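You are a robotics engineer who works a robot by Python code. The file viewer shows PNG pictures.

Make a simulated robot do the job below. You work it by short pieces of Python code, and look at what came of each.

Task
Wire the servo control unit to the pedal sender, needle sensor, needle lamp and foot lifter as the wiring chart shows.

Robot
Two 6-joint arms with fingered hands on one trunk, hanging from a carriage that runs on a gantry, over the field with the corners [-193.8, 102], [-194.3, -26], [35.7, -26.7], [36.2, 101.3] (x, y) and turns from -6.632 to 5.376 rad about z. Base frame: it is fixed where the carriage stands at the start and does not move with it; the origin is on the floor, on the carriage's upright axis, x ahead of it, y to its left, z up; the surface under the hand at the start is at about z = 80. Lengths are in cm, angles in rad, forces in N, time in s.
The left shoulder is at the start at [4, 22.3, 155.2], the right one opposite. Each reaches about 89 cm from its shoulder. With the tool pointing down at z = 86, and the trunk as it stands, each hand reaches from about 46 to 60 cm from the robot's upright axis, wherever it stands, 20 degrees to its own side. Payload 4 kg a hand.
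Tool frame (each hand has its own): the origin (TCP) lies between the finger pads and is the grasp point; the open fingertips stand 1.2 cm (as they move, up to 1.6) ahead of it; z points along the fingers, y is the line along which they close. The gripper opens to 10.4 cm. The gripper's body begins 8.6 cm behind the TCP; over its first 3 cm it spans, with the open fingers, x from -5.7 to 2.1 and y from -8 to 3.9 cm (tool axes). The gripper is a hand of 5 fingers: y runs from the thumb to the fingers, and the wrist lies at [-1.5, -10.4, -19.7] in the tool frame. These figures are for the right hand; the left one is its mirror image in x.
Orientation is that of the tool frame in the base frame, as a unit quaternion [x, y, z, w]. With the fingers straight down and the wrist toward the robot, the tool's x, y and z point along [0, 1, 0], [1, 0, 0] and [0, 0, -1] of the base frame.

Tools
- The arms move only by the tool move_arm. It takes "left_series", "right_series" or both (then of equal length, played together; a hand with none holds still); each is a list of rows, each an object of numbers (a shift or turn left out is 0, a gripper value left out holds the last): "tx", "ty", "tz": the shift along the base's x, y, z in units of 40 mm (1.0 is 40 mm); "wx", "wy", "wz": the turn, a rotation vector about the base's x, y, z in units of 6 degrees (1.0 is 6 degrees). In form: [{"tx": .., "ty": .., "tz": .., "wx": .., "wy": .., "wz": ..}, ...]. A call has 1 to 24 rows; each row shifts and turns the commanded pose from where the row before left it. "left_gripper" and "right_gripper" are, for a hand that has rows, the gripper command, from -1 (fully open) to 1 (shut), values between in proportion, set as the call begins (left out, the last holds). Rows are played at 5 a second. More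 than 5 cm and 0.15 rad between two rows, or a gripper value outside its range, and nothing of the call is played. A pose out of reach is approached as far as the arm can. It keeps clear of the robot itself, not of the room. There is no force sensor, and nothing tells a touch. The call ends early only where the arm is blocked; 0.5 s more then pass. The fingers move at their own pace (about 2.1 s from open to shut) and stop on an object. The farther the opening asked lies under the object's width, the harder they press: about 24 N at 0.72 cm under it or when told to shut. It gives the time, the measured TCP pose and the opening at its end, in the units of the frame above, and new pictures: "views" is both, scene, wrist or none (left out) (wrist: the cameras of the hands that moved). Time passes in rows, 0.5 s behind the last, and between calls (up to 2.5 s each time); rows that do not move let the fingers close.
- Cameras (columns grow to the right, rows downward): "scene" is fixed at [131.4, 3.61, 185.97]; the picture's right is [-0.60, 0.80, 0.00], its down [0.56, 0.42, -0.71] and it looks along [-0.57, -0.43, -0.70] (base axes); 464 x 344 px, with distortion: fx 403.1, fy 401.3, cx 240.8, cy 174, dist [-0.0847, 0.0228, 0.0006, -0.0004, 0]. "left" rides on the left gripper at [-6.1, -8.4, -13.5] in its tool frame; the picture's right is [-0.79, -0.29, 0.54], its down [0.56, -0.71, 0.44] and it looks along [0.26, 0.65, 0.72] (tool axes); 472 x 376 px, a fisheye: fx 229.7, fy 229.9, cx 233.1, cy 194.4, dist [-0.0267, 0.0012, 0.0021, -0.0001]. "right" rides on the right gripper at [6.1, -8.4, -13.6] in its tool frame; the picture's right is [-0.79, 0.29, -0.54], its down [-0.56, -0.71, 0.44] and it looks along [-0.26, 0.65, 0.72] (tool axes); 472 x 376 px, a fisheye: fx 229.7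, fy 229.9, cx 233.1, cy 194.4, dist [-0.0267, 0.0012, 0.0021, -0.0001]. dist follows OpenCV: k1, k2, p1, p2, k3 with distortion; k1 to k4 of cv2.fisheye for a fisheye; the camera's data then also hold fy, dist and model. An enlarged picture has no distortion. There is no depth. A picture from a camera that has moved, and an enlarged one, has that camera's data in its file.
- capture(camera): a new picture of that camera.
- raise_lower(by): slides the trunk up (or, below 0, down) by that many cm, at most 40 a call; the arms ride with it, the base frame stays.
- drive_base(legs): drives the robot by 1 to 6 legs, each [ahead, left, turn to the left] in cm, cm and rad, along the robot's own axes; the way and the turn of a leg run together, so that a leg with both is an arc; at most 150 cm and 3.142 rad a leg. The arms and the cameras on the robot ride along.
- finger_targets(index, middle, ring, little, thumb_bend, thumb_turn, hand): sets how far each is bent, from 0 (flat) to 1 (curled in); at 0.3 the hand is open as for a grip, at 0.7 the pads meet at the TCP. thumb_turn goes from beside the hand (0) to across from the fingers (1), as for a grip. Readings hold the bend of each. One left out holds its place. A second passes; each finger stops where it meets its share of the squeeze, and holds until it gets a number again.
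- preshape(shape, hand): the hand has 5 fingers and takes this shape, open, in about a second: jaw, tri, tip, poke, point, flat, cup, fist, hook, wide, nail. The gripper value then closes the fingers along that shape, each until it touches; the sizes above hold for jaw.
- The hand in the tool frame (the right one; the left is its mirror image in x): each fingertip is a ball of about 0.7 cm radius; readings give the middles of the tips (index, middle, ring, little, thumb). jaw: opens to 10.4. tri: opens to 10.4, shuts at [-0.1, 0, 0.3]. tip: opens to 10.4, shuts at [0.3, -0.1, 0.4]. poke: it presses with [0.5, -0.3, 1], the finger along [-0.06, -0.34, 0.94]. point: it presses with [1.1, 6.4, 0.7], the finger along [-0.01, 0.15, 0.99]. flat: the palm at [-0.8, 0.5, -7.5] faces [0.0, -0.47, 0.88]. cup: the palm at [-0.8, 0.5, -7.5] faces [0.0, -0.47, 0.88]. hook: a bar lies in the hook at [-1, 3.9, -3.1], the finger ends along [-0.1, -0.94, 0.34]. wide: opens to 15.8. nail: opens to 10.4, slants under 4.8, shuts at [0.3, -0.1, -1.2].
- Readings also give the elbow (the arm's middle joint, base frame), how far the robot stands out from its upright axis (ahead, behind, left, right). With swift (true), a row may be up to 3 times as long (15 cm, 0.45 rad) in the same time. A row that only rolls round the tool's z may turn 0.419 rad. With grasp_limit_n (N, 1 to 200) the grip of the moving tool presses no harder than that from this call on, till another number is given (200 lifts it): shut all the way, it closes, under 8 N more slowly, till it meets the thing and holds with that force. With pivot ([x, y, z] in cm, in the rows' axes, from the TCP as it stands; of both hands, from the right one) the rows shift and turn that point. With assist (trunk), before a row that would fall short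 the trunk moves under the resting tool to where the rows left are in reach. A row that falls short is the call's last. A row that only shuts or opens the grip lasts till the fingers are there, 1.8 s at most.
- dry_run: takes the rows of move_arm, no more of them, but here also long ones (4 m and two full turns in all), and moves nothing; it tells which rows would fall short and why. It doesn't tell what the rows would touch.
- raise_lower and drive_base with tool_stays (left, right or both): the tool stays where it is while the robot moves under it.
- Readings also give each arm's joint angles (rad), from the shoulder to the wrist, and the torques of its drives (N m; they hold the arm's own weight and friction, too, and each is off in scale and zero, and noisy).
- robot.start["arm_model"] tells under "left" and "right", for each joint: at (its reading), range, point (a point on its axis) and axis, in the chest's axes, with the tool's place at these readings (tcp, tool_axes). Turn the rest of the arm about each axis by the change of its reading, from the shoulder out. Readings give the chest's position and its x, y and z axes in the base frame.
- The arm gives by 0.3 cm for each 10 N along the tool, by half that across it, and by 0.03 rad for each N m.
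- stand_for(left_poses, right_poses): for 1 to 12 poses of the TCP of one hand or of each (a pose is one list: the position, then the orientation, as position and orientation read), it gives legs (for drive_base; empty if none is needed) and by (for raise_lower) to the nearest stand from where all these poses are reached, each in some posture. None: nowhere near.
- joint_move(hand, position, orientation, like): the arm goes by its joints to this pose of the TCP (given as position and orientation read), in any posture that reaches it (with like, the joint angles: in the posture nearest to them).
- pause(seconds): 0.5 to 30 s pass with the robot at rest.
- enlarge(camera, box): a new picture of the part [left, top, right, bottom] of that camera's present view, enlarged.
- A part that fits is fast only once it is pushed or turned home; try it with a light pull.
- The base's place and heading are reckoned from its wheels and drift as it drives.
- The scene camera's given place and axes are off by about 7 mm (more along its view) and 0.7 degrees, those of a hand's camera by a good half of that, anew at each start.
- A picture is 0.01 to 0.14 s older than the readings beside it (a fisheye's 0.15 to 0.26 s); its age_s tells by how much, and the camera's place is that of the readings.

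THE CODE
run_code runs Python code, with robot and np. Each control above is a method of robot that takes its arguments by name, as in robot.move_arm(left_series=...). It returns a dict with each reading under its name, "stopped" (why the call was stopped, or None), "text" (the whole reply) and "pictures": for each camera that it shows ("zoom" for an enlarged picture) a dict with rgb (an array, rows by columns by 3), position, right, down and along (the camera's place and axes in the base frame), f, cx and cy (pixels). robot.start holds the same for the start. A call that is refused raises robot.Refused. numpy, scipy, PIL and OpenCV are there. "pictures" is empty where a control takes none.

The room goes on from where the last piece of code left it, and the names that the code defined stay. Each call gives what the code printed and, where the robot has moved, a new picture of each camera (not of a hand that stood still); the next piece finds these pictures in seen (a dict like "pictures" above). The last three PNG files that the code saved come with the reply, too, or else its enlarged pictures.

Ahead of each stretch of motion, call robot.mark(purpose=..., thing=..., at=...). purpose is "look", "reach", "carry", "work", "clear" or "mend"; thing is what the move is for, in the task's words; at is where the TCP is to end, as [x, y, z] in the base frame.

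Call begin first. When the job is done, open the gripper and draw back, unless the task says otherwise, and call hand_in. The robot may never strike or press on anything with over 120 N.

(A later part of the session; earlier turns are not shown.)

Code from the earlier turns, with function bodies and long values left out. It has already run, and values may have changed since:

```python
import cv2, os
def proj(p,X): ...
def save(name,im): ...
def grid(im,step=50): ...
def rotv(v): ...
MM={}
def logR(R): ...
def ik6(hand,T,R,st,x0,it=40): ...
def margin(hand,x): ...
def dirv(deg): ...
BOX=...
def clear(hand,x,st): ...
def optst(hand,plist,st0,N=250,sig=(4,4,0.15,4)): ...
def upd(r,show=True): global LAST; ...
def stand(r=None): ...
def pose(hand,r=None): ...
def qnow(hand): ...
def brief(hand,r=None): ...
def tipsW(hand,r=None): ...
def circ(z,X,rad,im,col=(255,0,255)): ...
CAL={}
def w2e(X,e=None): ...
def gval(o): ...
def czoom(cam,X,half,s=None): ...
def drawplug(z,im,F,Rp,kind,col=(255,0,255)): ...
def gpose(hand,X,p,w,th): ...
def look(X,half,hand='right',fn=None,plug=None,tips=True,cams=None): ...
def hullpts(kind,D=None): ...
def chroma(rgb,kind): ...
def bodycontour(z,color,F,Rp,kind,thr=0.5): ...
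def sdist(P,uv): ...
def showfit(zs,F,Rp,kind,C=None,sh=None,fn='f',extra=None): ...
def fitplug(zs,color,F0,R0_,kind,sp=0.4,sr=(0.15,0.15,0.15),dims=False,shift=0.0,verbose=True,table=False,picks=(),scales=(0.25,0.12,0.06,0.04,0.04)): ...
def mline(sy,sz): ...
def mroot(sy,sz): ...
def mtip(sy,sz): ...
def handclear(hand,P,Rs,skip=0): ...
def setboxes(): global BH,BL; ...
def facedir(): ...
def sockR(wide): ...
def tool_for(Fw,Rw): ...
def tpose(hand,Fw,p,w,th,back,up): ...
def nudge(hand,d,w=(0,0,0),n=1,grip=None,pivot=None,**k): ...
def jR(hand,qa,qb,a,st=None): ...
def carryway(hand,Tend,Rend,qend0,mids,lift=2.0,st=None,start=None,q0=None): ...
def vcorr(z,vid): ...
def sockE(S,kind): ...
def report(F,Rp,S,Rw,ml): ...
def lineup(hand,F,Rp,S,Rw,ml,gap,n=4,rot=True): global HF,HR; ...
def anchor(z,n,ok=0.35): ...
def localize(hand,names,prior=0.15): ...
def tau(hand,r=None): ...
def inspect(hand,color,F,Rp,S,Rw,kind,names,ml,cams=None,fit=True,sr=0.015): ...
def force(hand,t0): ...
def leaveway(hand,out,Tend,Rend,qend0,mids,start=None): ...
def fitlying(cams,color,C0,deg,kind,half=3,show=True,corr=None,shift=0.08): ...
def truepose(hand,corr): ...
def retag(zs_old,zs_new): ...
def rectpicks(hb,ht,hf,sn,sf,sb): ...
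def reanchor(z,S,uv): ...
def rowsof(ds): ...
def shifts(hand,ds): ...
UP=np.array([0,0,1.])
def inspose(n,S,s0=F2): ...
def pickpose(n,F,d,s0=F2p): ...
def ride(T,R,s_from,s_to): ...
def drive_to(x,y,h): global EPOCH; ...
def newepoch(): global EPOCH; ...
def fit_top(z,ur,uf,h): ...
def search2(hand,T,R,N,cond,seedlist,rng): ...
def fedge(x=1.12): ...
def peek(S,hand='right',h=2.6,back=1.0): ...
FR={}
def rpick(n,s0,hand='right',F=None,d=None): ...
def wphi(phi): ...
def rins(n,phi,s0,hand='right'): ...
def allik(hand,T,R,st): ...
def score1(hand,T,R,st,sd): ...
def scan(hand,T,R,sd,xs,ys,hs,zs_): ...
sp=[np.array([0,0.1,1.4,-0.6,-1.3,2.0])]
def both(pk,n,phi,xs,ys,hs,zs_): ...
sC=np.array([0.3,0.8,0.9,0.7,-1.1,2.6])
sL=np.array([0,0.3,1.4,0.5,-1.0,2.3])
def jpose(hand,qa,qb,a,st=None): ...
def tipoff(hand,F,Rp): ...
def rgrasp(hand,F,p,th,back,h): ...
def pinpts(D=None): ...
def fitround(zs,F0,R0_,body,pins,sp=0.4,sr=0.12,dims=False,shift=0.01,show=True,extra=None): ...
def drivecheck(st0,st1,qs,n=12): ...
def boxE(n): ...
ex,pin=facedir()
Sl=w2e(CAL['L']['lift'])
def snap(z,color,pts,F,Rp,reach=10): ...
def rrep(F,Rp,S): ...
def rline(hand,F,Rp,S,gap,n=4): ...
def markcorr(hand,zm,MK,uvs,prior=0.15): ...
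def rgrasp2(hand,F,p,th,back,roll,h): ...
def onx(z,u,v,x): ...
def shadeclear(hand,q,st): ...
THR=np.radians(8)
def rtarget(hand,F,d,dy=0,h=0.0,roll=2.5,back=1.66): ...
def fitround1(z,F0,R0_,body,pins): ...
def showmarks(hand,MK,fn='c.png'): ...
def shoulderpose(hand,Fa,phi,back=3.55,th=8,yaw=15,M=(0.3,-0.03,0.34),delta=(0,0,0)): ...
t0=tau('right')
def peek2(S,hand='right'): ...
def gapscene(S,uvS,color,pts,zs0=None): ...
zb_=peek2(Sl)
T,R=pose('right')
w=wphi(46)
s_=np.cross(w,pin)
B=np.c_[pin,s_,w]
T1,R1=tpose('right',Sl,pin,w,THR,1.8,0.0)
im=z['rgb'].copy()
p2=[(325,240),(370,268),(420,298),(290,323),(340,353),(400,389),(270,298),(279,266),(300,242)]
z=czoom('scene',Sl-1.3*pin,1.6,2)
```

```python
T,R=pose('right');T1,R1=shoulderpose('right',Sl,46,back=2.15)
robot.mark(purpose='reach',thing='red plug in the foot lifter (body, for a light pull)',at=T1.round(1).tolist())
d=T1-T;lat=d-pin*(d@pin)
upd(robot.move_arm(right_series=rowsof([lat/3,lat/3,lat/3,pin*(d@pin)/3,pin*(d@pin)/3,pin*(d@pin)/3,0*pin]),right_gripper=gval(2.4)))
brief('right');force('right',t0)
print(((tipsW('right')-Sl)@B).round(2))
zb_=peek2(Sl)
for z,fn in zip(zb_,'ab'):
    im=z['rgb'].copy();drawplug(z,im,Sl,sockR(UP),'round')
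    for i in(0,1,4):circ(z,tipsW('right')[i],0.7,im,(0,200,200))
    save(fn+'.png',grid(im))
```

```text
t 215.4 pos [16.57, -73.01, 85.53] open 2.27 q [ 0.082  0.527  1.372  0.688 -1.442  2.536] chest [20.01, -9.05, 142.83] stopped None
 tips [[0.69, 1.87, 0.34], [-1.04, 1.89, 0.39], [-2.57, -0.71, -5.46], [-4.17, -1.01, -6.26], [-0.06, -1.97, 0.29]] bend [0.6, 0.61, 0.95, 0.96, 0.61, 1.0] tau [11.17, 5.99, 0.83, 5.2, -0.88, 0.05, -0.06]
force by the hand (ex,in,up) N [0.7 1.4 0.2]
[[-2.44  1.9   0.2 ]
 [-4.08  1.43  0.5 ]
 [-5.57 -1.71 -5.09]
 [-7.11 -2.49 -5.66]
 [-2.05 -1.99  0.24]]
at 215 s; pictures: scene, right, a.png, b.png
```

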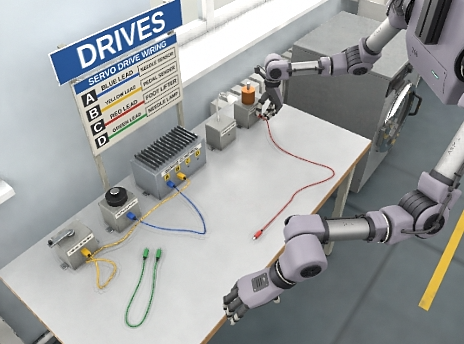

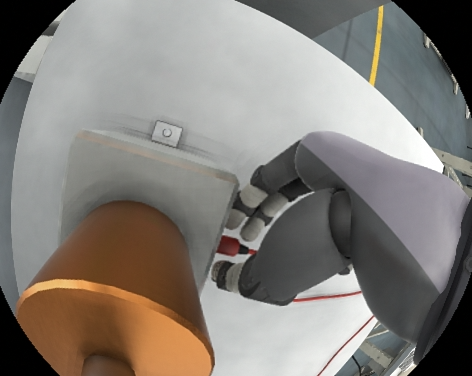

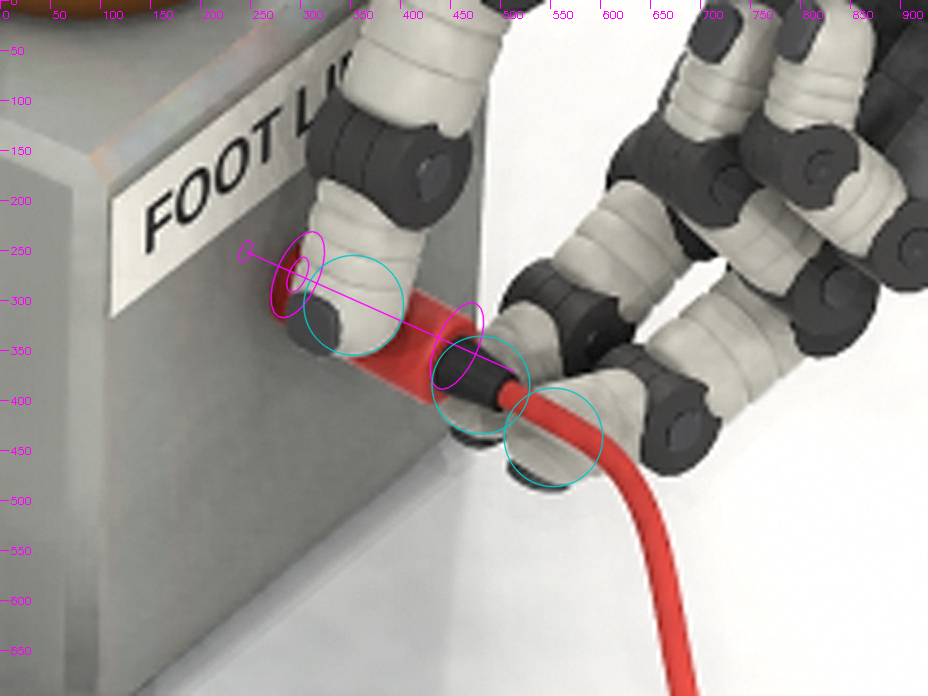

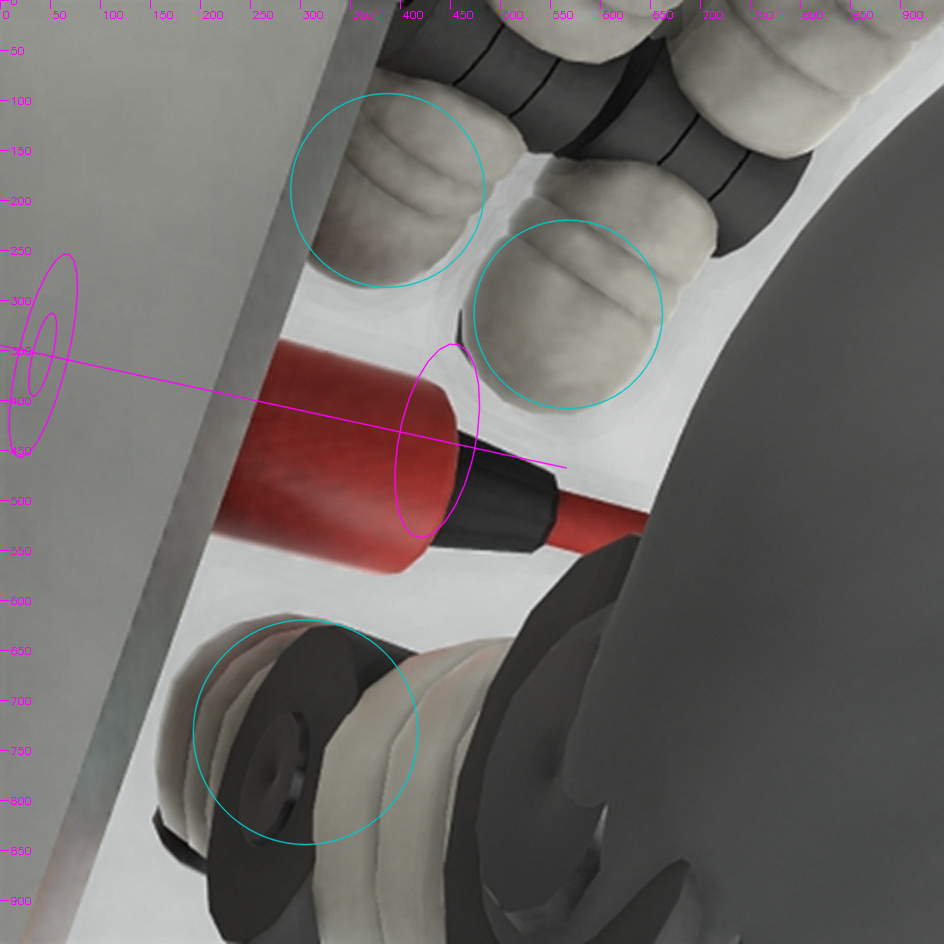

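```python
T,R=pose('right')
robot.mark(purpose='work',thing='red plug in the foot lifter (light pull)',at=(T-0.3*pin).round(1).tolist())
upd(robot.finger_targets(index=0.72,thumb_bend=0.72,hand='right'))
force('right',t0);print(((tipsW('right')-Sl)@B).round(2))
zc_=czoom('right',Sl-3*pin,3.0,2)
shifts('right',[-0.2*pin,-0.2*pin,0*pin])
brief('right');force('right',t0)
print(((tipsW('right')-Sl)@B).round(2))
zb_=peek2(Sl);save('c.png',grid(zc_['rgb']))
```

```text
force by the hand (ex,in,up) N [-3.1 -2.3  0.4]
[[-2.13  1.35  0.22]
 [-3.93  1.22  0.44]
 [-5.42 -1.92 -5.15]
 [-6.96 -2.69 -5.72]
 [-2.11 -1.08  0.28]]
t 217.3 pos [16.71, -73.15, 85.79] open 0.81 q [ 0.073  0.527  1.388  0.684 -1.438  2.545] chest [19.87, -9.18, 142.84] stopped None
 tips [[0.73, 1.5, 0.42], [-1.04, 1.89, 0.39], [-2.57, -0.71, -5.46], [-4.17, -1.01, -6.26], [0.19, -0.81, 0.39]] bend [0.64, 0.61, 0.95, 0.96, 0.71, 1.0] tau [6.79, 4.49, 1.02, 3.58, -0.29, -1.92, -0.14]
force by the hand (ex,in,up) N [-2.9 -6.7  1. ]
[[-2.14  1.28  0.19]
 [-3.93  1.15  0.42]
 [-5.46 -1.99 -5.15]
 [-7.01 -2.76 -5.71]
 [-1.99 -1.09  0.23]]
at 217 s; pictures: scene, right, a.png, b.png, c.png
```

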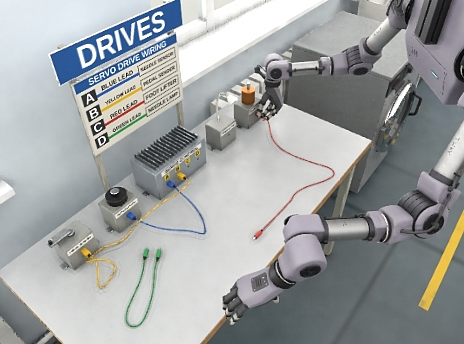

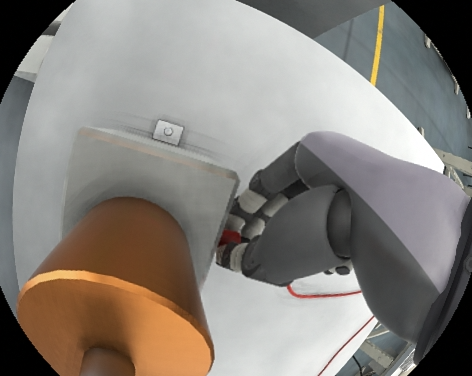

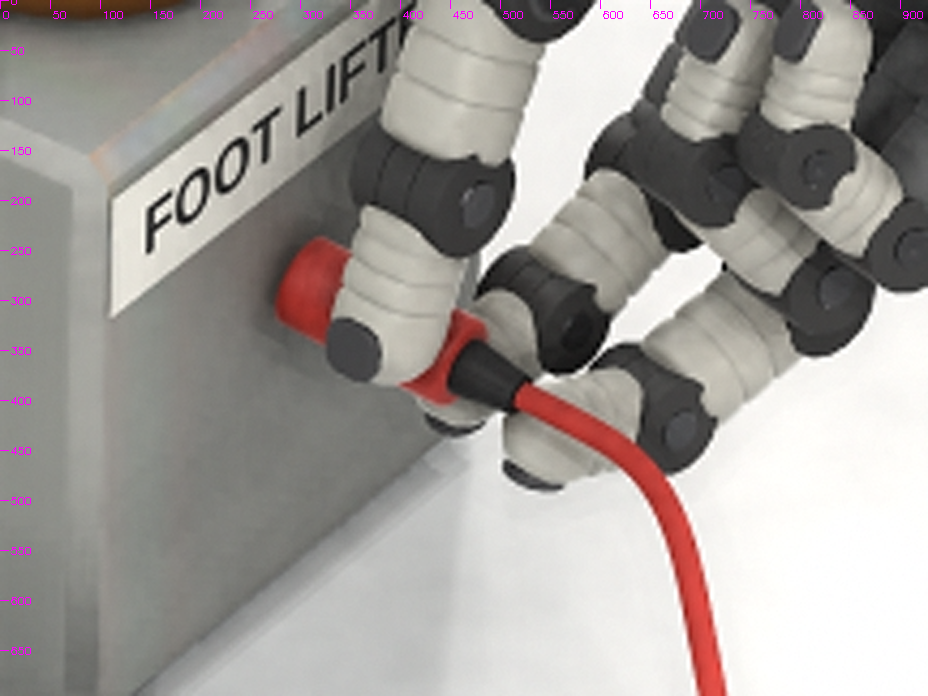

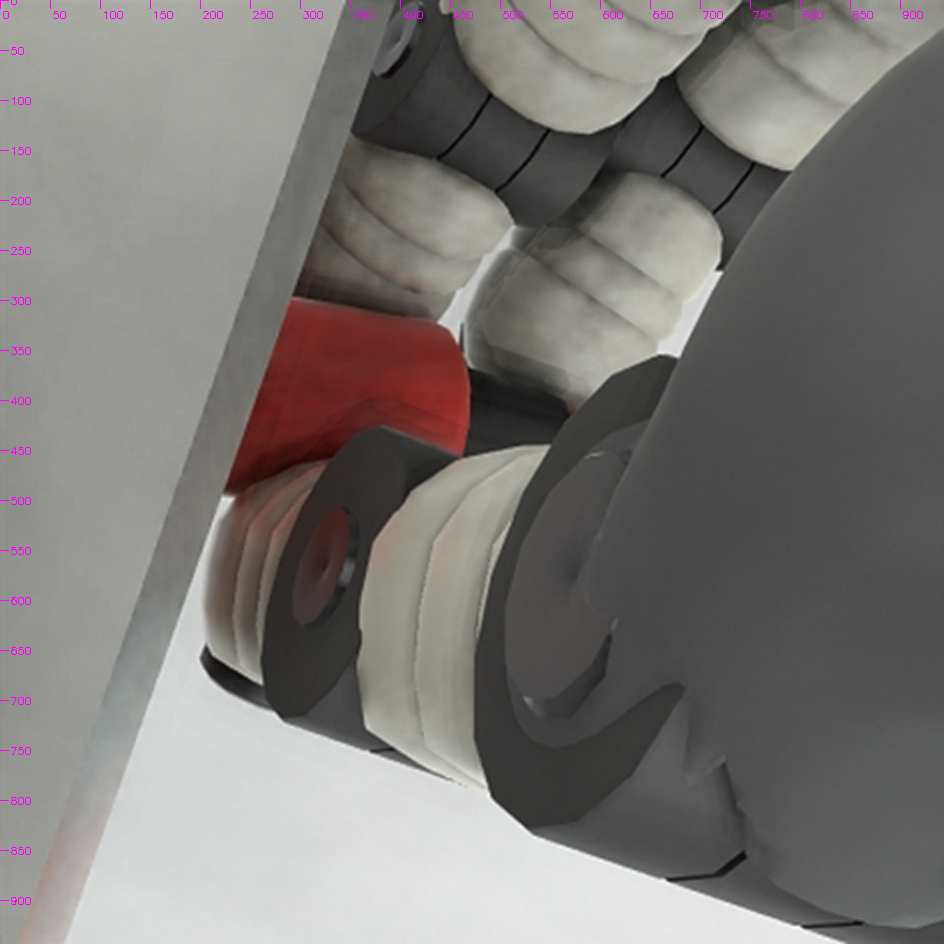

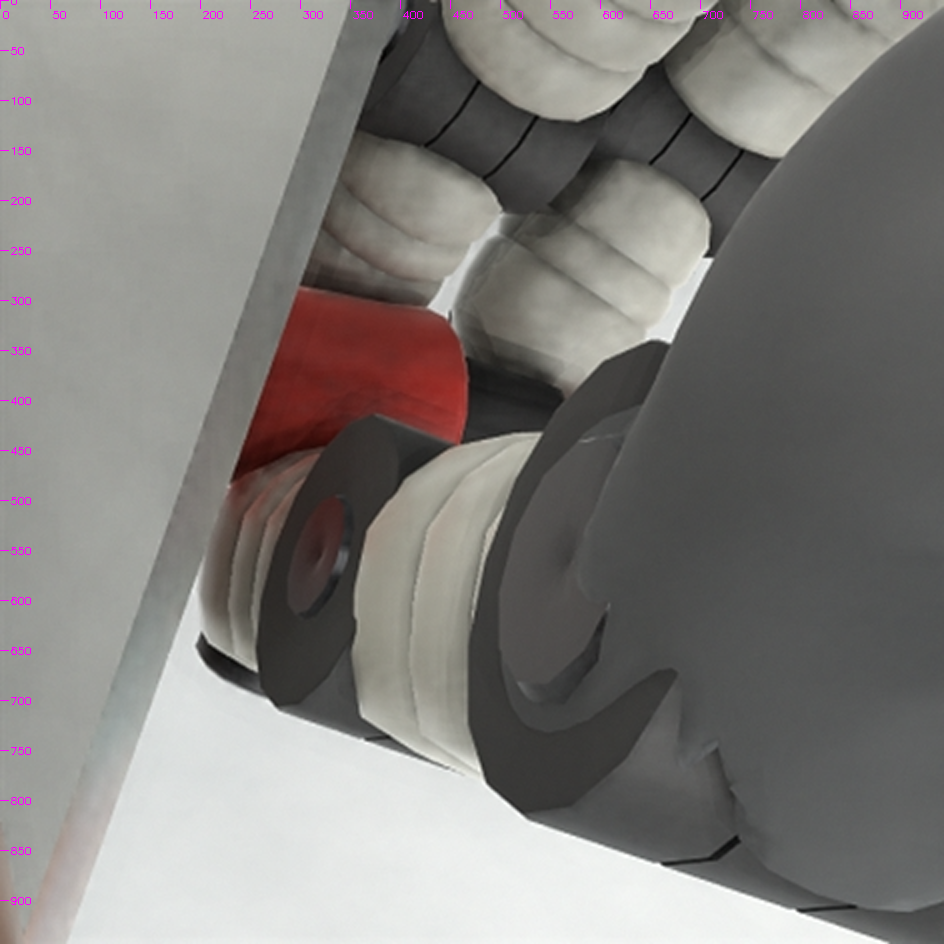

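```python
shifts('right',[0.16*UP,0.16*UP,0*pin,0*pin])
brief('right');force('right',t0)
print(((tipsW('right')-Sl)@B).round(2))
zb_=peek2(Sl)
for z,fn in zip(zb_,'ab'):
    im=z['rgb'].copy();drawplug(z,im,Sl,sockR(UP),'round')
    save(fn+'.png',grid(im))
```

```text
t 218.2 pos [16.73, -73.05, 85.94] open 0.81 q [ 0.072  0.531  1.396  0.686 -1.445  2.55 ] chest [19.88, -9.15, 142.83] stopped None
 tips [[0.73, 1.5, 0.42], [-1.04, 1.89, 0.39], [-2.57, -0.71, -5.46], [-4.17, -1.01, -6.26], [0.19, -0.81, 0.39]] bend [0.63, 0.61, 0.95, 0.96, 0.71, 1.0] tau [8.01, 5.06, 0.84, 4.22, -0.26, -1.71, -0.15]
force by the hand (ex,in,up) N [-2.5 -5.9  2.7]
[[-2.24  1.16  0.11]
 [-4.03  1.03  0.33]
 [-5.55 -2.11 -5.26]
 [-7.09 -2.88 -5.82]
 [-2.1  -1.21  0.14]]
at 218 s; pictures: scene, a.png, b.png
```

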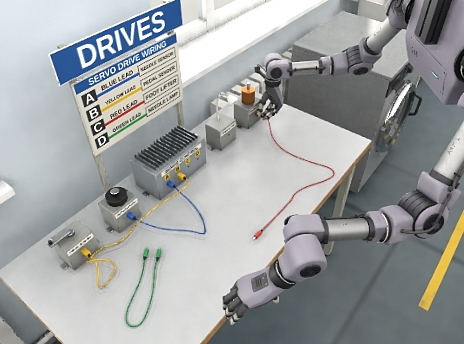

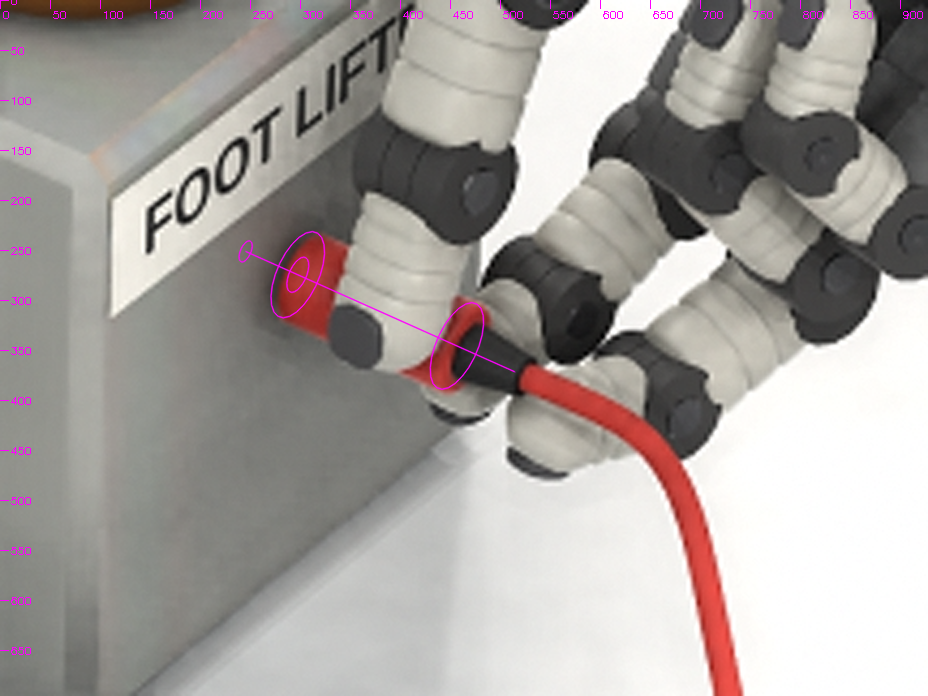

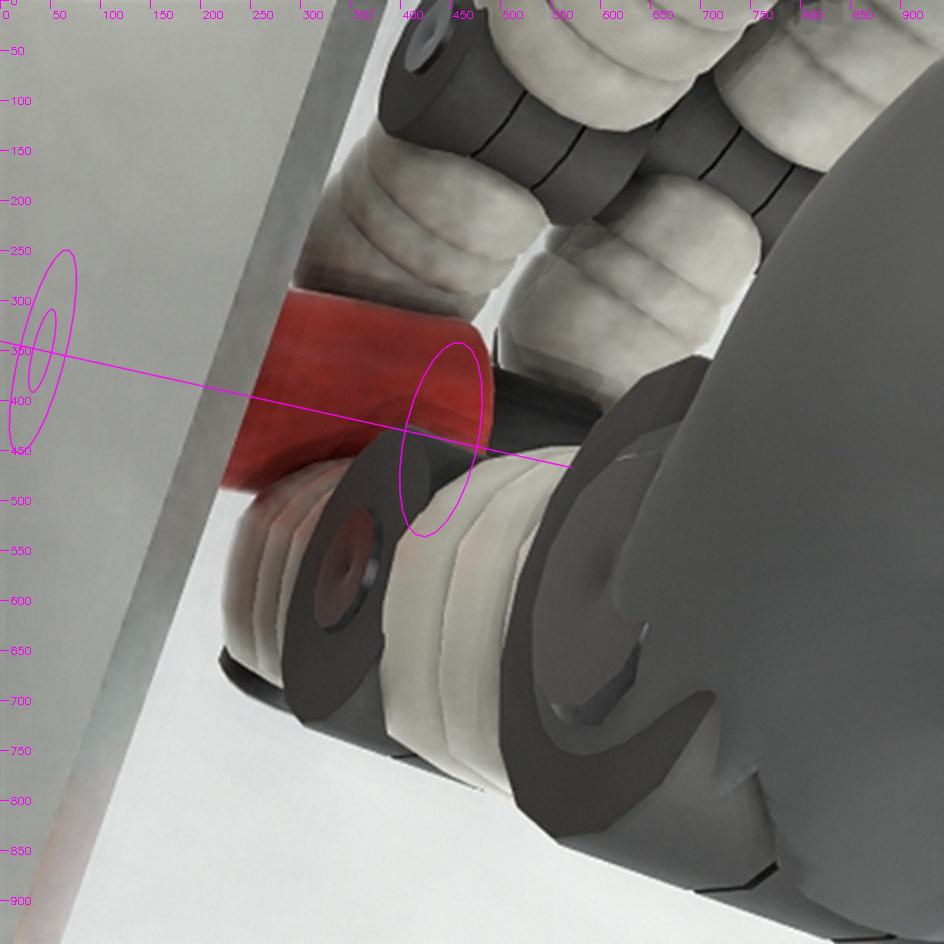

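```python
T,R=pose('right')
robot.mark(purpose='work',thing='red plug in the foot lifter (press home)',at=(T+0.2*pin).round(1).tolist())
d=1.1*pin+0.5*UP+0.24*ex
shifts('right',[d/3,d/3,d/3,0*pin])
brief('right');force('right',t0)
print(((tipsW('right')-Sl)@B).round(2))
zb_=peek2(Sl)
for z,fn in zip(zb_,'ab'):
    im=z['rgb'].copy();drawplug(z,im,Sl,sockR(UP),'round')
    save(fn+'.png',grid(im))
```

```text
t 219.4 pos [16.9, -73.3, 86.17] open 0.8 q [ 0.098  0.532  1.375  0.695 -1.464  2.541] chest [20.05, -8.97, 142.83] stopped None
 tips [[0.73, 1.68, 0.46], [-1.04, 1.89, 0.39], [-2.57, -0.71, -5.46], [-4.17, -1.01, -6.26], [0.1, -0.57, 0.24]] bend [0.62, 0.6, 0.95, 0.96, 0.71, 1.0] tau [14.84, 7.73, 0.87, 5.9, -1.89, 1.48, 0.1]
force by the hand (ex,in,up) N [ 3.   9.8 -1.7]
[[-2.05  1.05  0.11]
 [-3.8   0.73  0.28]
 [-5.26 -2.43 -5.31]
 [-6.79 -3.21 -5.88]
 [-2.02 -1.29 -0.03]]
at 219 s; pictures: scene, right, a.png, b.png
```

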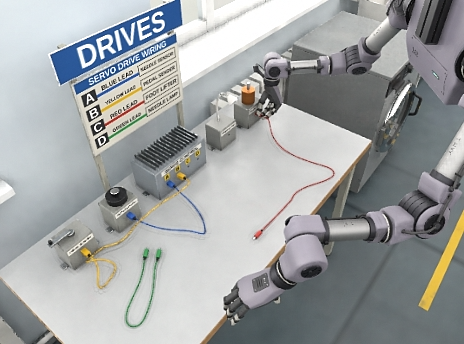

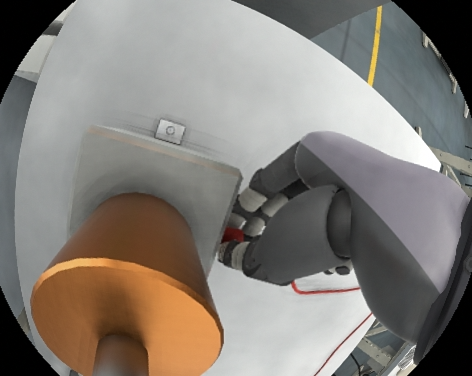

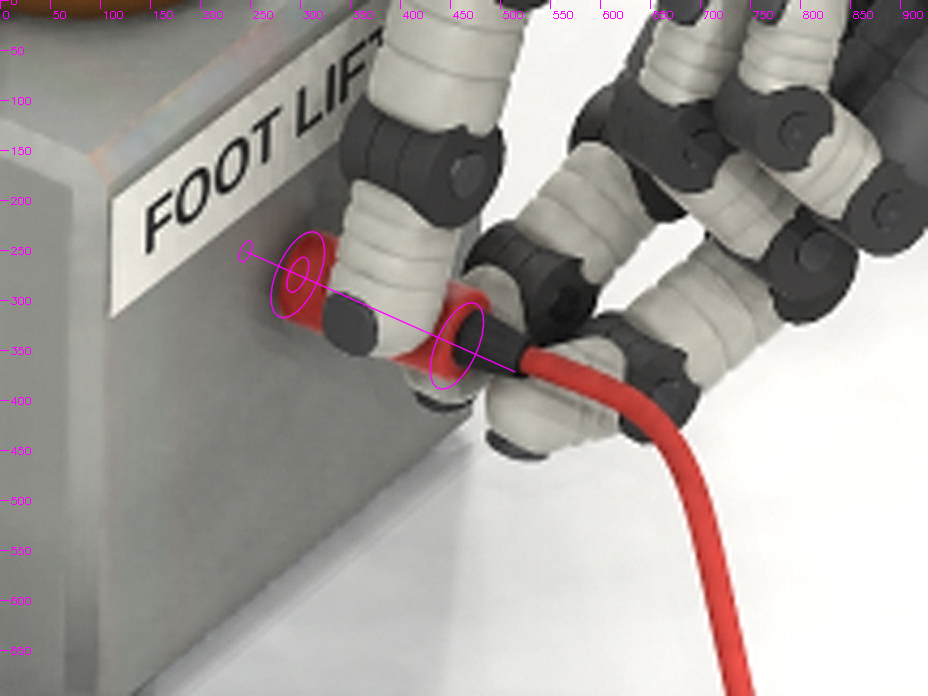

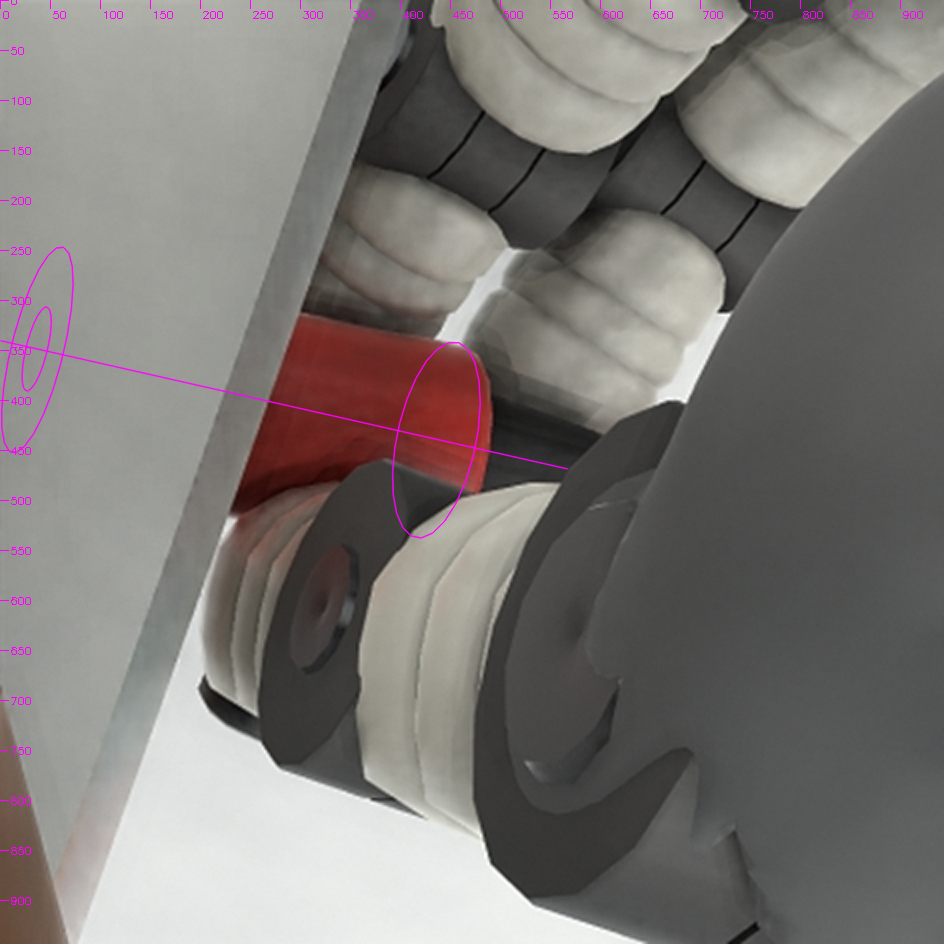

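```python
def gapfit(S,uvS,color,pts,z0,snapit=True,show=None):
    z=reanchor(z0,S,uvS);F0=S-0.05*pin;R0_=sockR(UP);b=snap(z,color,pts,F0,R0_) if snapit else pts;H=hullpts('round');ppc=z['f']/((F0-z['position'])@z['along'])
    def un(x):
        Rp=R0_@rotv([0,x[1],x[2]]);return S+0.46*pin-Rp[:,0]*(0.46+x[0])+x[3]*ex+x[4]*UP,Rp
    def f(x):
        F,Rp=un(x);return np.r_[(sdist(np.array(b,float),proj(z,H@Rp.T+F))-0.5)/ppc/0.02,x[1:3]/0.1,x[3:5]/0.03]
    x=np.zeros(5)
    for it in range(10):
        r0=f(x);J=np.array([(f(x+4e-3*e)-f(x-4e-3*e))/8e-3 for e in np.eye(5)]).T;x=x-np.linalg.solve(J.T@J,J.T@r0)
    F,Rp=un(x);print('gap %.2f +- %.2f'%(x[0],np.sqrt(np.linalg.inv(J.T@J)[0,0])),'axis deg (ex,up)',np.degrees(np.arcsin(Rp[:,0]@np.c_[ex,UP])).round(1),f(x).round(0))
    if show:
        im=z['rgb'].copy();cv2.polylines(im,[cv2.convexHull(np.round(proj(z,H@Rp.T+F)).astype(np.int32))],True,(255,0,255),1)
        for p in b:cv2.circle(im,(int(p[0]),int(p[1])),2,(0,255,255),-1)
        save(show,grid(im))
    return x[0]
gapfit(Sl,(299,276),'red',p2,zb_[0],snapit=False)
p3=[(276,298),(283,262),(303,238),(325,232),(295,320),(315,329),(460,283),(480,291),(410,364),(440,377)]
gapfit(Sl,(299,276),'red',p3,zb_[0],show='a.png')
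```

```text
gap -0.02 +- 0.06 axis deg (ex,up) [-4.   3.8] [-0. -1. -2. -2. -1. -1. -1.  0.  0. -1. -1. -1.  1.]
gap 0.04 +- 0.06 axis deg (ex,up) [ 1.8 -2.8] [ 0.  0. -0.  0.  0.  0.  0. -0. -0.  0.  0.  0.  0. -0.]
at 219 s; pictures: a.png
```

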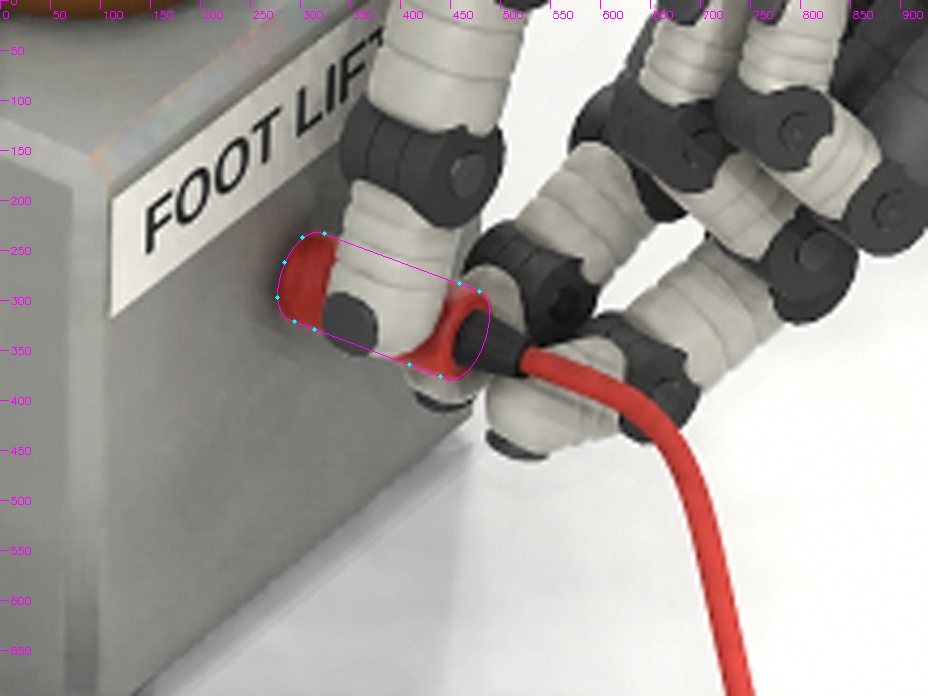

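```python
d=0.5*pin+0.1*UP+0.08*ex
shifts('right',[d/2,d/2,0*pin])
brief('right');force('right',t0)
print(((tipsW('right')-Sl)@B).round(2))
zb_=peek2(Sl)
for z,fn in zip(zb_,'ab'):
    im=z['rgb'].copy();drawplug(z,im,Sl,sockR(UP),'round')
    save(fn+'.png',grid(im))
```

```text
t 220.2 pos [16.95, -73.64, 86.13] open 0.8 q [ 0.117  0.531  1.349  0.693 -1.466  2.529] chest [20.06, -8.92, 142.84] stopped None
 tips [[0.73, 1.68, 0.46], [-1.0, 1.93, 0.41], [-2.57, -0.71, -5.46], [-4.17, -1.01, -6.26], [-0.08, -0.53, 0.16]] bend [0.62, 0.6, 0.95, 0.96, 0.72, 1.0] tau [16.18, 8.86, 0.93, 5.89, -2.39, 2.63, 0.11]
force by the hand (ex,in,up) N [ 3.9 15.4 -4.6]
[[-1.72  1.04  0.18]
 [-3.44  0.77  0.36]
 [-4.9  -2.44 -5.25]
 [-6.42 -3.22 -5.83]
 [-1.87 -1.32 -0.02]]
at 220 s; pictures: scene, right, a.png, b.png
```

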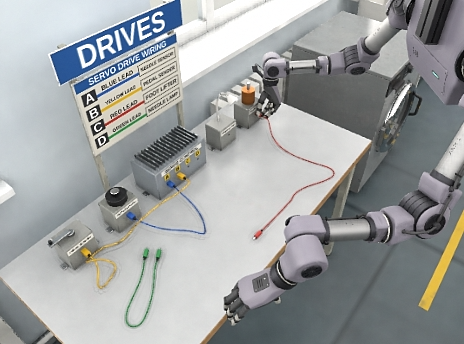

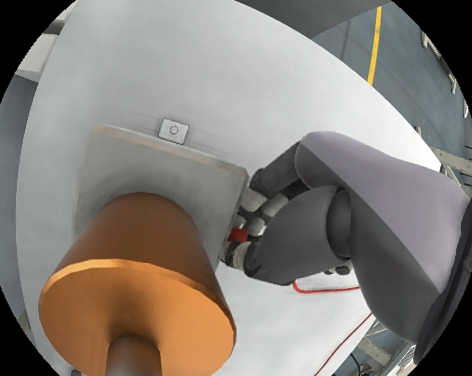

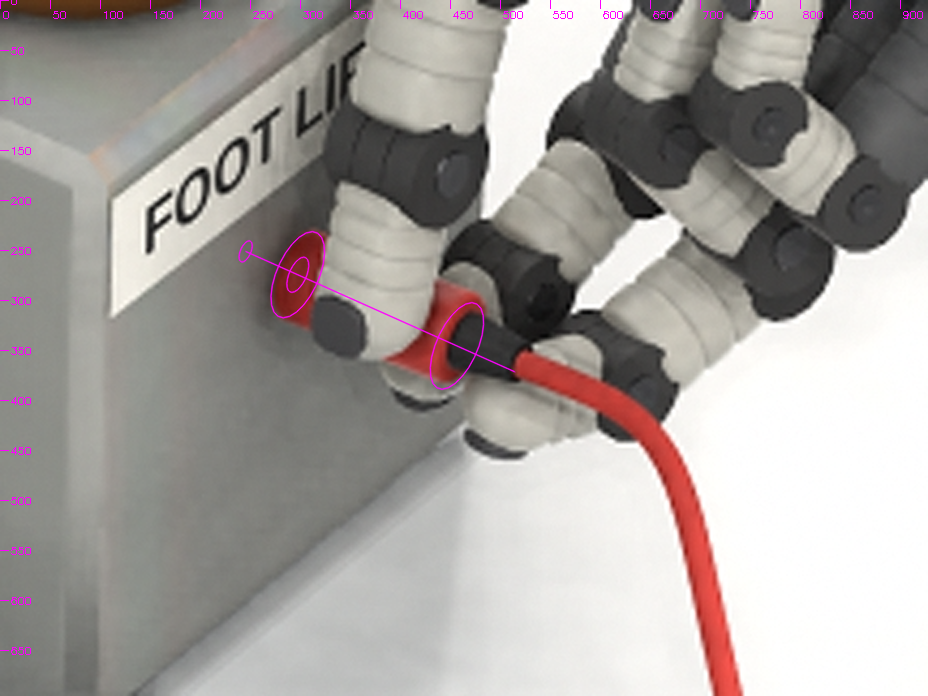

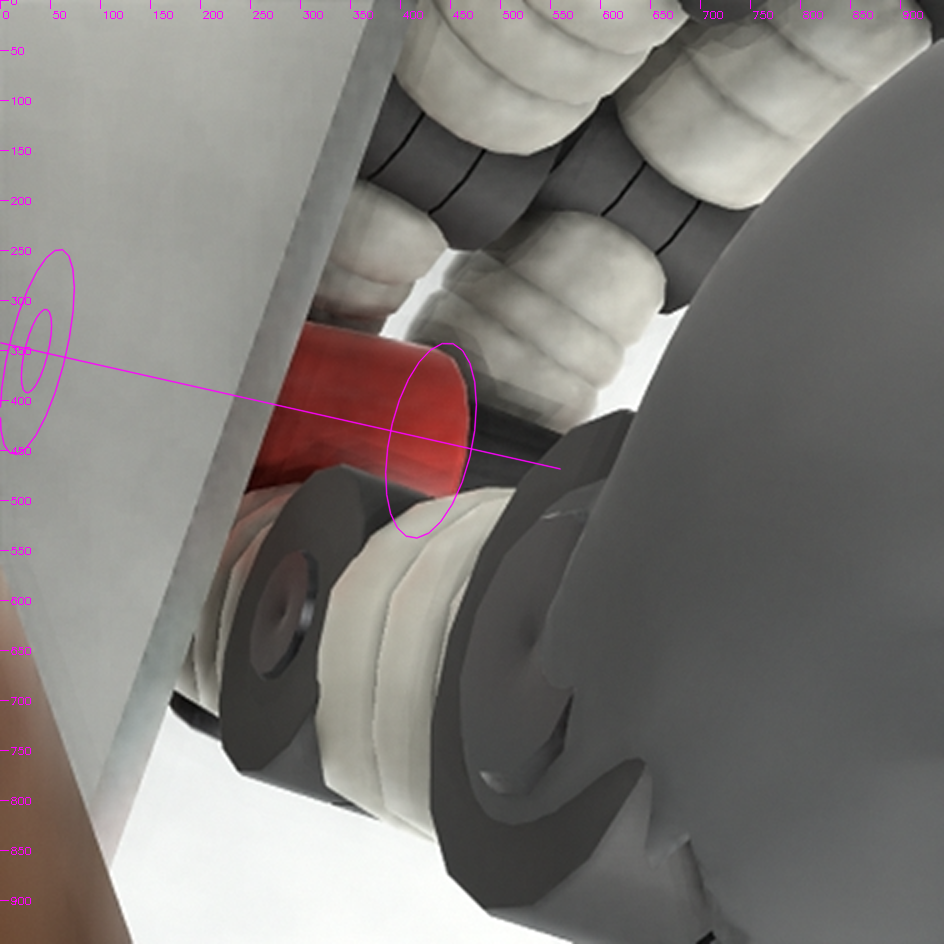

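```python
d=-0.7*pin-0.4*UP-0.18*ex
shifts('right',[d/2,d/2])
force('right',t0)
F1,d1=fitlying(['scene'],'red',FR['r1'][0]-dirv(FR['r1'][1])*1.4,FR['r1'][1],'round')
print(sp,sL,sC)
print(pose('left')[0],qnow('left'),stand())
```

```text
force by the hand (ex,in,up) N [-1.2  2.4  0.8]
fit F [ 66.201 -40.104  80.791] axis [ 1.    -0.028 -0.   ] wide [ 0. -0.  1.] drot [ 0.   0.  -0.5] sd [0.1  0.09 0.03] [0.6 0.4 0.5] shift [-0.  0.] inl [0.82] 
front [ 66.201 -40.104  80.791] yaw -1.6
[array([ 0. ,  0.1,  1.4, -0.6, -1.3,  2. ])] [ 0.   0.3  1.4  0.5 -1.   2.3] [ 0.3  0.8  0.9  0.7 -1.1  2.6]
[ 91.49 -22.64  95.62] [ 0.368  0.354  1.342  0.387 -1.08  -0.089] (20.01, -9.06, -0.8094421920959095, 142.83)
at 221 s; pictures: scene, f0.png
```

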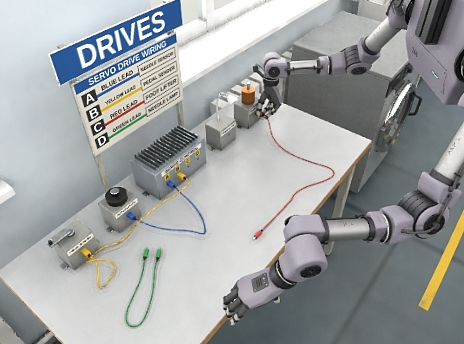

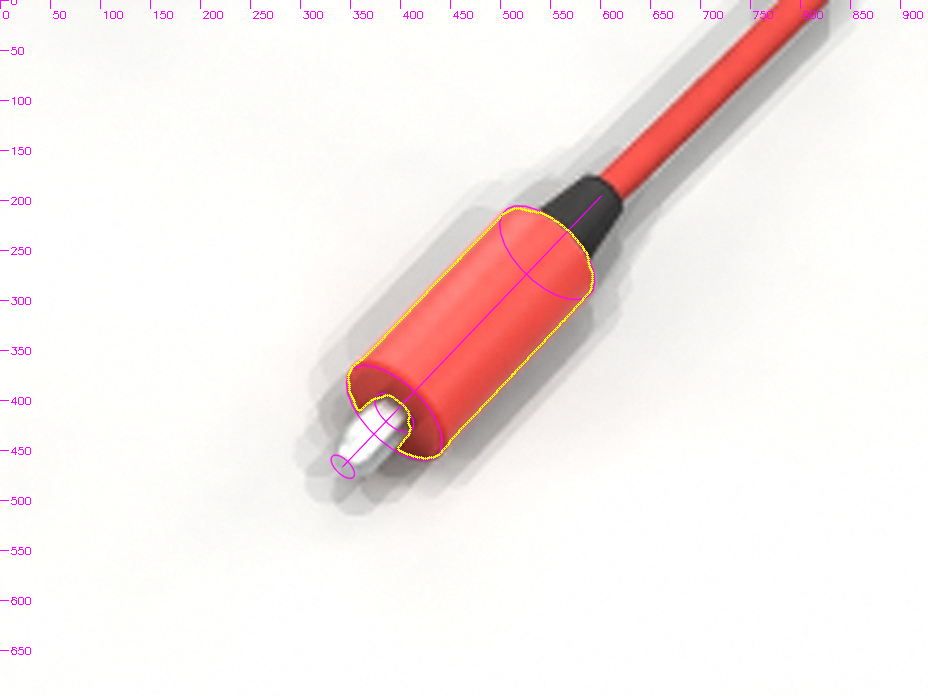

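```python
FR['r1']=(F1,d1);Sc=w2e(CAL['L']['C']);print(Sc)
Tg,Rg=rtarget('right',F1,d1,0,-0.1)
def rplist(phi):
    T2,R2=shoulderpose('right',Sc,phi,back=2.0)
    return [('pick',Tg,Rg,sp[0]),('pickh',Tg+4*UP,Rg,sp[0])]+rins('C',phi,sC)+[('sh',T2,R2,sC)]
for phi in (25,32,40,48):
    print(phi);st_=optst('right',rplist(phi),(35,1,-0.28,143),N=200,sig=(3,4,0.1,3))
```

```text
[ 57.93  -75.913  85.433]
25
stand [ 35.      0.62   -0.242 139.548] score 0.25
   pick [-0.163 -0.123  1.527 -0.833 -1.169  1.629] 8.9 11.4 table {'sh': [34.0, -22.0, 140.0], 'el': [32.0, -17.0, 105.0], 'fe': [61.0, -24.0, 96.0], 'wr': [61.0, -29.0, 100.0]}
   pickh [-0.173 -0.144  1.67  -0.817 -1.257  1.523] 9.3 15.4 table {'sh': [34.0, -22.0, 140.0], 'el': [32.0, -17.0, 105.0], 'fe': [62.0, -24.0, 100.0], 'wr': [61.0, -29.0, 104.0]}
   C [ 0.388  0.673  0.817  0.409 -1.448  2.566] 4.6 4.6 ctl {'sh': [34.0, -22.0, 140.0], 'el': [41.0, -46.0, 116.0], 'fe': [63.0, -66.0, 107.0], 'wr': [59.0, -71.0, 108.0]}
   Cp [ 0.173  0.681  1.183  0.478 -1.58   2.749] 6.9 8.2 ctl {'sh': [34.0, -22.0, 140.0], 'el': [36.0, -45.0, 114.0], 'fe': [62.0, -61.0, 107.0], 'wr': [59.0, -66.0, 109.0]}
   sh [ 0.5    0.659  0.678  0.473 -1.525  2.708] 3.2 4.5 ctl {'sh': [34.0, -22.0, 140.0], 'el': [44.0, -46.0, 117.0], 'fe': [64.0, -68.0, 107.0], 'wr': [60.0, -72.0, 108.0]}
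32
stand [ 33.796   1.364  -0.257 139.909] score 0.26
   pick [-0.113 -0.119  1.468 -0.832 -1.157  1.628] 8.9 11.4 table {'sh': [32.0, -21.0, 140.0], 'el': [32.0, -17.0, 106.0], 'fe': [61.0, -24.0, 96.0], 'wr': [61.0, -29.0, 100.0]}
   pickh [-0.124 -0.138  1.613 -0.813 -1.247  1.523] 9.3 15.4 table {'sh': [32.0, -21.0, 140.0], 'el': [32.0, -16.0, 106.0], 'fe': [62.0, -24.0, 100.0], 'wr': [61.0, -29.0, 104.0]}
   C [ 0.393  0.679  0.801  0.49  -1.343  2.54 ] 4.6 4.5 ctl {'sh': [32.0, -21.0, 140.0], 'el': [39.0, -45.0, 116.0], 'fe': [60.0, -66.0, 107.0], 'wr': [56.0, -71.0, 108.0]}
   Cp [ 0.166  0.691  1.178  0.544 -1.46   2.741] 7.1 8.2 ctl {'sh': [32.0, -21.0, 140.0], 'el': [34.0, -44.0, 114.0], 'fe': [59.0, -61.0, 108.0], 'wr': [56.0, -66.0, 109.0]}
   sh [ 0.507  0.667  0.664  0.557 -1.43   2.668] 3.1 4.5 ctl {'sh': [32.0, -21.0, 140.0], 'el': [42.0, -46.0, 118.0], 'fe': [61.0, -68.0, 108.0], 'wr': [57.0, -72.0, 108.0]}
40
stand [ 35.      0.857  -0.26  143.729] score 0.26
   pick [-0.123 -0.111  1.344 -0.873 -1.065  1.736] 8.2 11.4 table {'sh': [33.0, -22.0, 144.0], 'el': [33.0, -18.0, 109.0], 'fe': [60.0, -24.0, 96.0], 'wr': [61.0, -29.0, 100.0]}
   pickh [-0.149 -0.13   1.507 -0.841 -1.154  1.621] 8.8 15.4 table {'sh': [33.0, -22.0, 144.0], 'el': [32.0, -17.0, 110.0], 'fe': [61.0, -24.0, 100.0], 'wr': [61.0, -29.0, 104.0]}
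   C [ 0.291  0.688  0.79   0.641 -1.138  2.506] 4.6 4.1 ctl {'sh': [33.0, -22.0, 144.0], 'el': [38.0, -46.0, 119.0], 'fe': [57.0, -66.0, 107.0], 'wr': [53.0, -71.0, 107.0]}
   Cp [ 0.053  0.698  1.167  0.646 -1.221  2.736] 7.6 7.8 ctl {'sh': [33.0, -22.0, 144.0], 'el': [32.0, -44.0, 118.0], 'fe': [56.0, -61.0, 108.0], 'wr': [53.0, -66.0, 108.0]}
   sh [ 0.396  0.682  0.671  0.727 -1.251  2.611] 3.2 4.2 ctl {'sh': [33.0, -22.0, 144.0], 'el': [40.0, -46.0, 120.0], 'fe': [59.0, -68.0, 108.0], 'wr': [54.0, -72.0, 108.0]}
48
stand [ 35.      1.866  -0.264 142.924] score 0.28
   pick [-0.119 -0.095  1.372 -0.843 -1.081  1.704] 8.4 11.4 table {'sh': [33.0, -21.0, 143.0], 'el': [33.0, -17.0, 109.0], 'fe': [60.0, -24.0, 96.0], 'wr': [61.0, -29.0, 100.0]}
   pickh [-0.142 -0.112  1.531 -0.812 -1.173  1.592] 8.9 15.4 table {'sh': [33.0, -21.0, 143.0], 'el': [32.0, -17.0, 109.0], 'fe': [61.0, -24.0, 100.0], 'wr': [61.0, -29.0, 104.0]}
   C [ 0.223  0.741  0.834  0.822 -1.033  2.459] 4.7 3.4 ctl {'sh': [33.0, -21.0, 143.0], 'el': [35.0, -45.0, 119.0], 'fe': [54.0, -67.0, 107.0], 'wr': [50.0, -71.0, 107.0]}
   Cp [-0.025  0.76   1.203  0.795 -1.066  2.722] 7.3 7.4 ctl {'sh': [33.0, -21.0, 143.0], 'el': [29.0, -44.0, 118.0], 'fe': [53.0, -61.0, 107.0], 'wr': [50.0, -66.0, 107.0]}
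   sh [ 0.318  0.738  0.736  0.916 -1.17   2.558] 3.5 3.6 ctl {'sh': [33.0, -21.0, 143.0], 'el': [37.0, -46.0, 120.0], 'fe': [56.0, -68.0, 108.0], 'wr': [51.0, -72.0, 107.0]}
at 221 s; pictures: none, as the robot has not moved
```

```python
print(MM['right']['rg'])
for st_ in [(35,-2,-0.25,142.8),(35,-2,-0.35,142.8),(35,-3,-0.3,142.8),(33,-3,-0.25,142.8),(35,-4,-0.2,142.8),(35,-4,-0.35,142.8),(35,-1,-0.45,142.8)]:
    out=[]
    for n,T,R,s0 in rplist(40):
        q,s=ik6('right',T,R,st_,s0)
        out.append((n,None) if q is None else (n,round(float(margin('right',q)),2),round(float(s),1),round(float(clear('right',q,st_)[0]),1)))
    print(st_,out,ik6('right',Tg,Rg,st_,sp[0])[0])
```

```text
[[-1.152  2.967]
 [-0.401  2.566]
 [ 0.035  2.513]
 [-2.862  2.862]
 [-2.007  2.007]
 [-3.002  3.002]]
(35, -2, -0.25, 142.8) [('pick', 0.23, 8.3, 11.4), ('pickh', 0.2, 8.8, 15.4), ('C', 0.33, 6.8, 4.1), ('Cp', 0.14, 8.5, 7.8), ('sh', 0.2, 5.9, 4.2)] [-0.157 -0.173  1.396 -0.93  -1.089  1.733]
(35, -2, -0.35, 142.8) [('pick', 0.16, 7.9, 11.4), ('pickh', 0.13, 8.4, 15.4), ('C', 0.44, 6.5, 4.1), ('Cp', 0.27, 9.0, 7.8), ('sh', 0.3, 5.3, 4.2)] [-0.104 -0.237  1.324 -1.001 -1.033  1.689]
(35, -3, -0.3, 142.8) [('pick', 0.17, 8.1, 11.4), ('pickh', 0.14, 8.5, 15.4), ('C', 0.35, 7.2, 4.1), ('Cp', 0.18, 9.1, 7.8), ('sh', 0.2, 6.2, 4.2)] [-0.138 -0.227  1.361 -0.992 -1.059  1.718]
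(33, -3, -0.25, 142.8) [('pick', 0.2, 8.3, 11.4), ('pickh', 0.17, 8.8, 15.4), ('C', 0.31, 7.0, 4.1), ('Cp', 0.14, 8.8, 7.8), ('sh', 0.18, 6.0, 4.2)] [-0.108 -0.199  1.341 -0.961 -1.096  1.749]
(35, -4, -0.2, 142.8) [('pick', 0.21, 8.4, 11.4), ('pickh', 0.18, 8.9, 15.4), ('C', 0.19, 7.4, 4.1), ('Cp', 0.01, 8.4, 7.9), ('sh', 0.06, 6.7, 4.2)] [-0.196 -0.187  1.428 -0.947 -1.113  1.775]
(35, -4, -0.35, 142.8) [('pick', 0.12, 7.8, 11.4), ('pickh', 0.08, 8.3, 15.4), ('C', 0.37, 7.6, 4.1), ('Cp', 0.22, 9.6, 7.9), ('sh', 0.22, 6.6, 4.2)] [-0.123 -0.279  1.325 -1.054 -1.028  1.709]
(35, -1, -0.45, 142.8) [('pick', 0.12, 7.5, 11.4), ('pickh', 0.08, 8.0, 15.4), ('C', 0.57, 4.6, 4.1), ('Cp', 0.41, 8.4, 7.8), ('sh', 0.44, 2.7, 4.2)] [-0.046 -0.279  1.245 -1.049 -0.979  1.646]
at 221 s; pictures: none, as the robot has not moved
```

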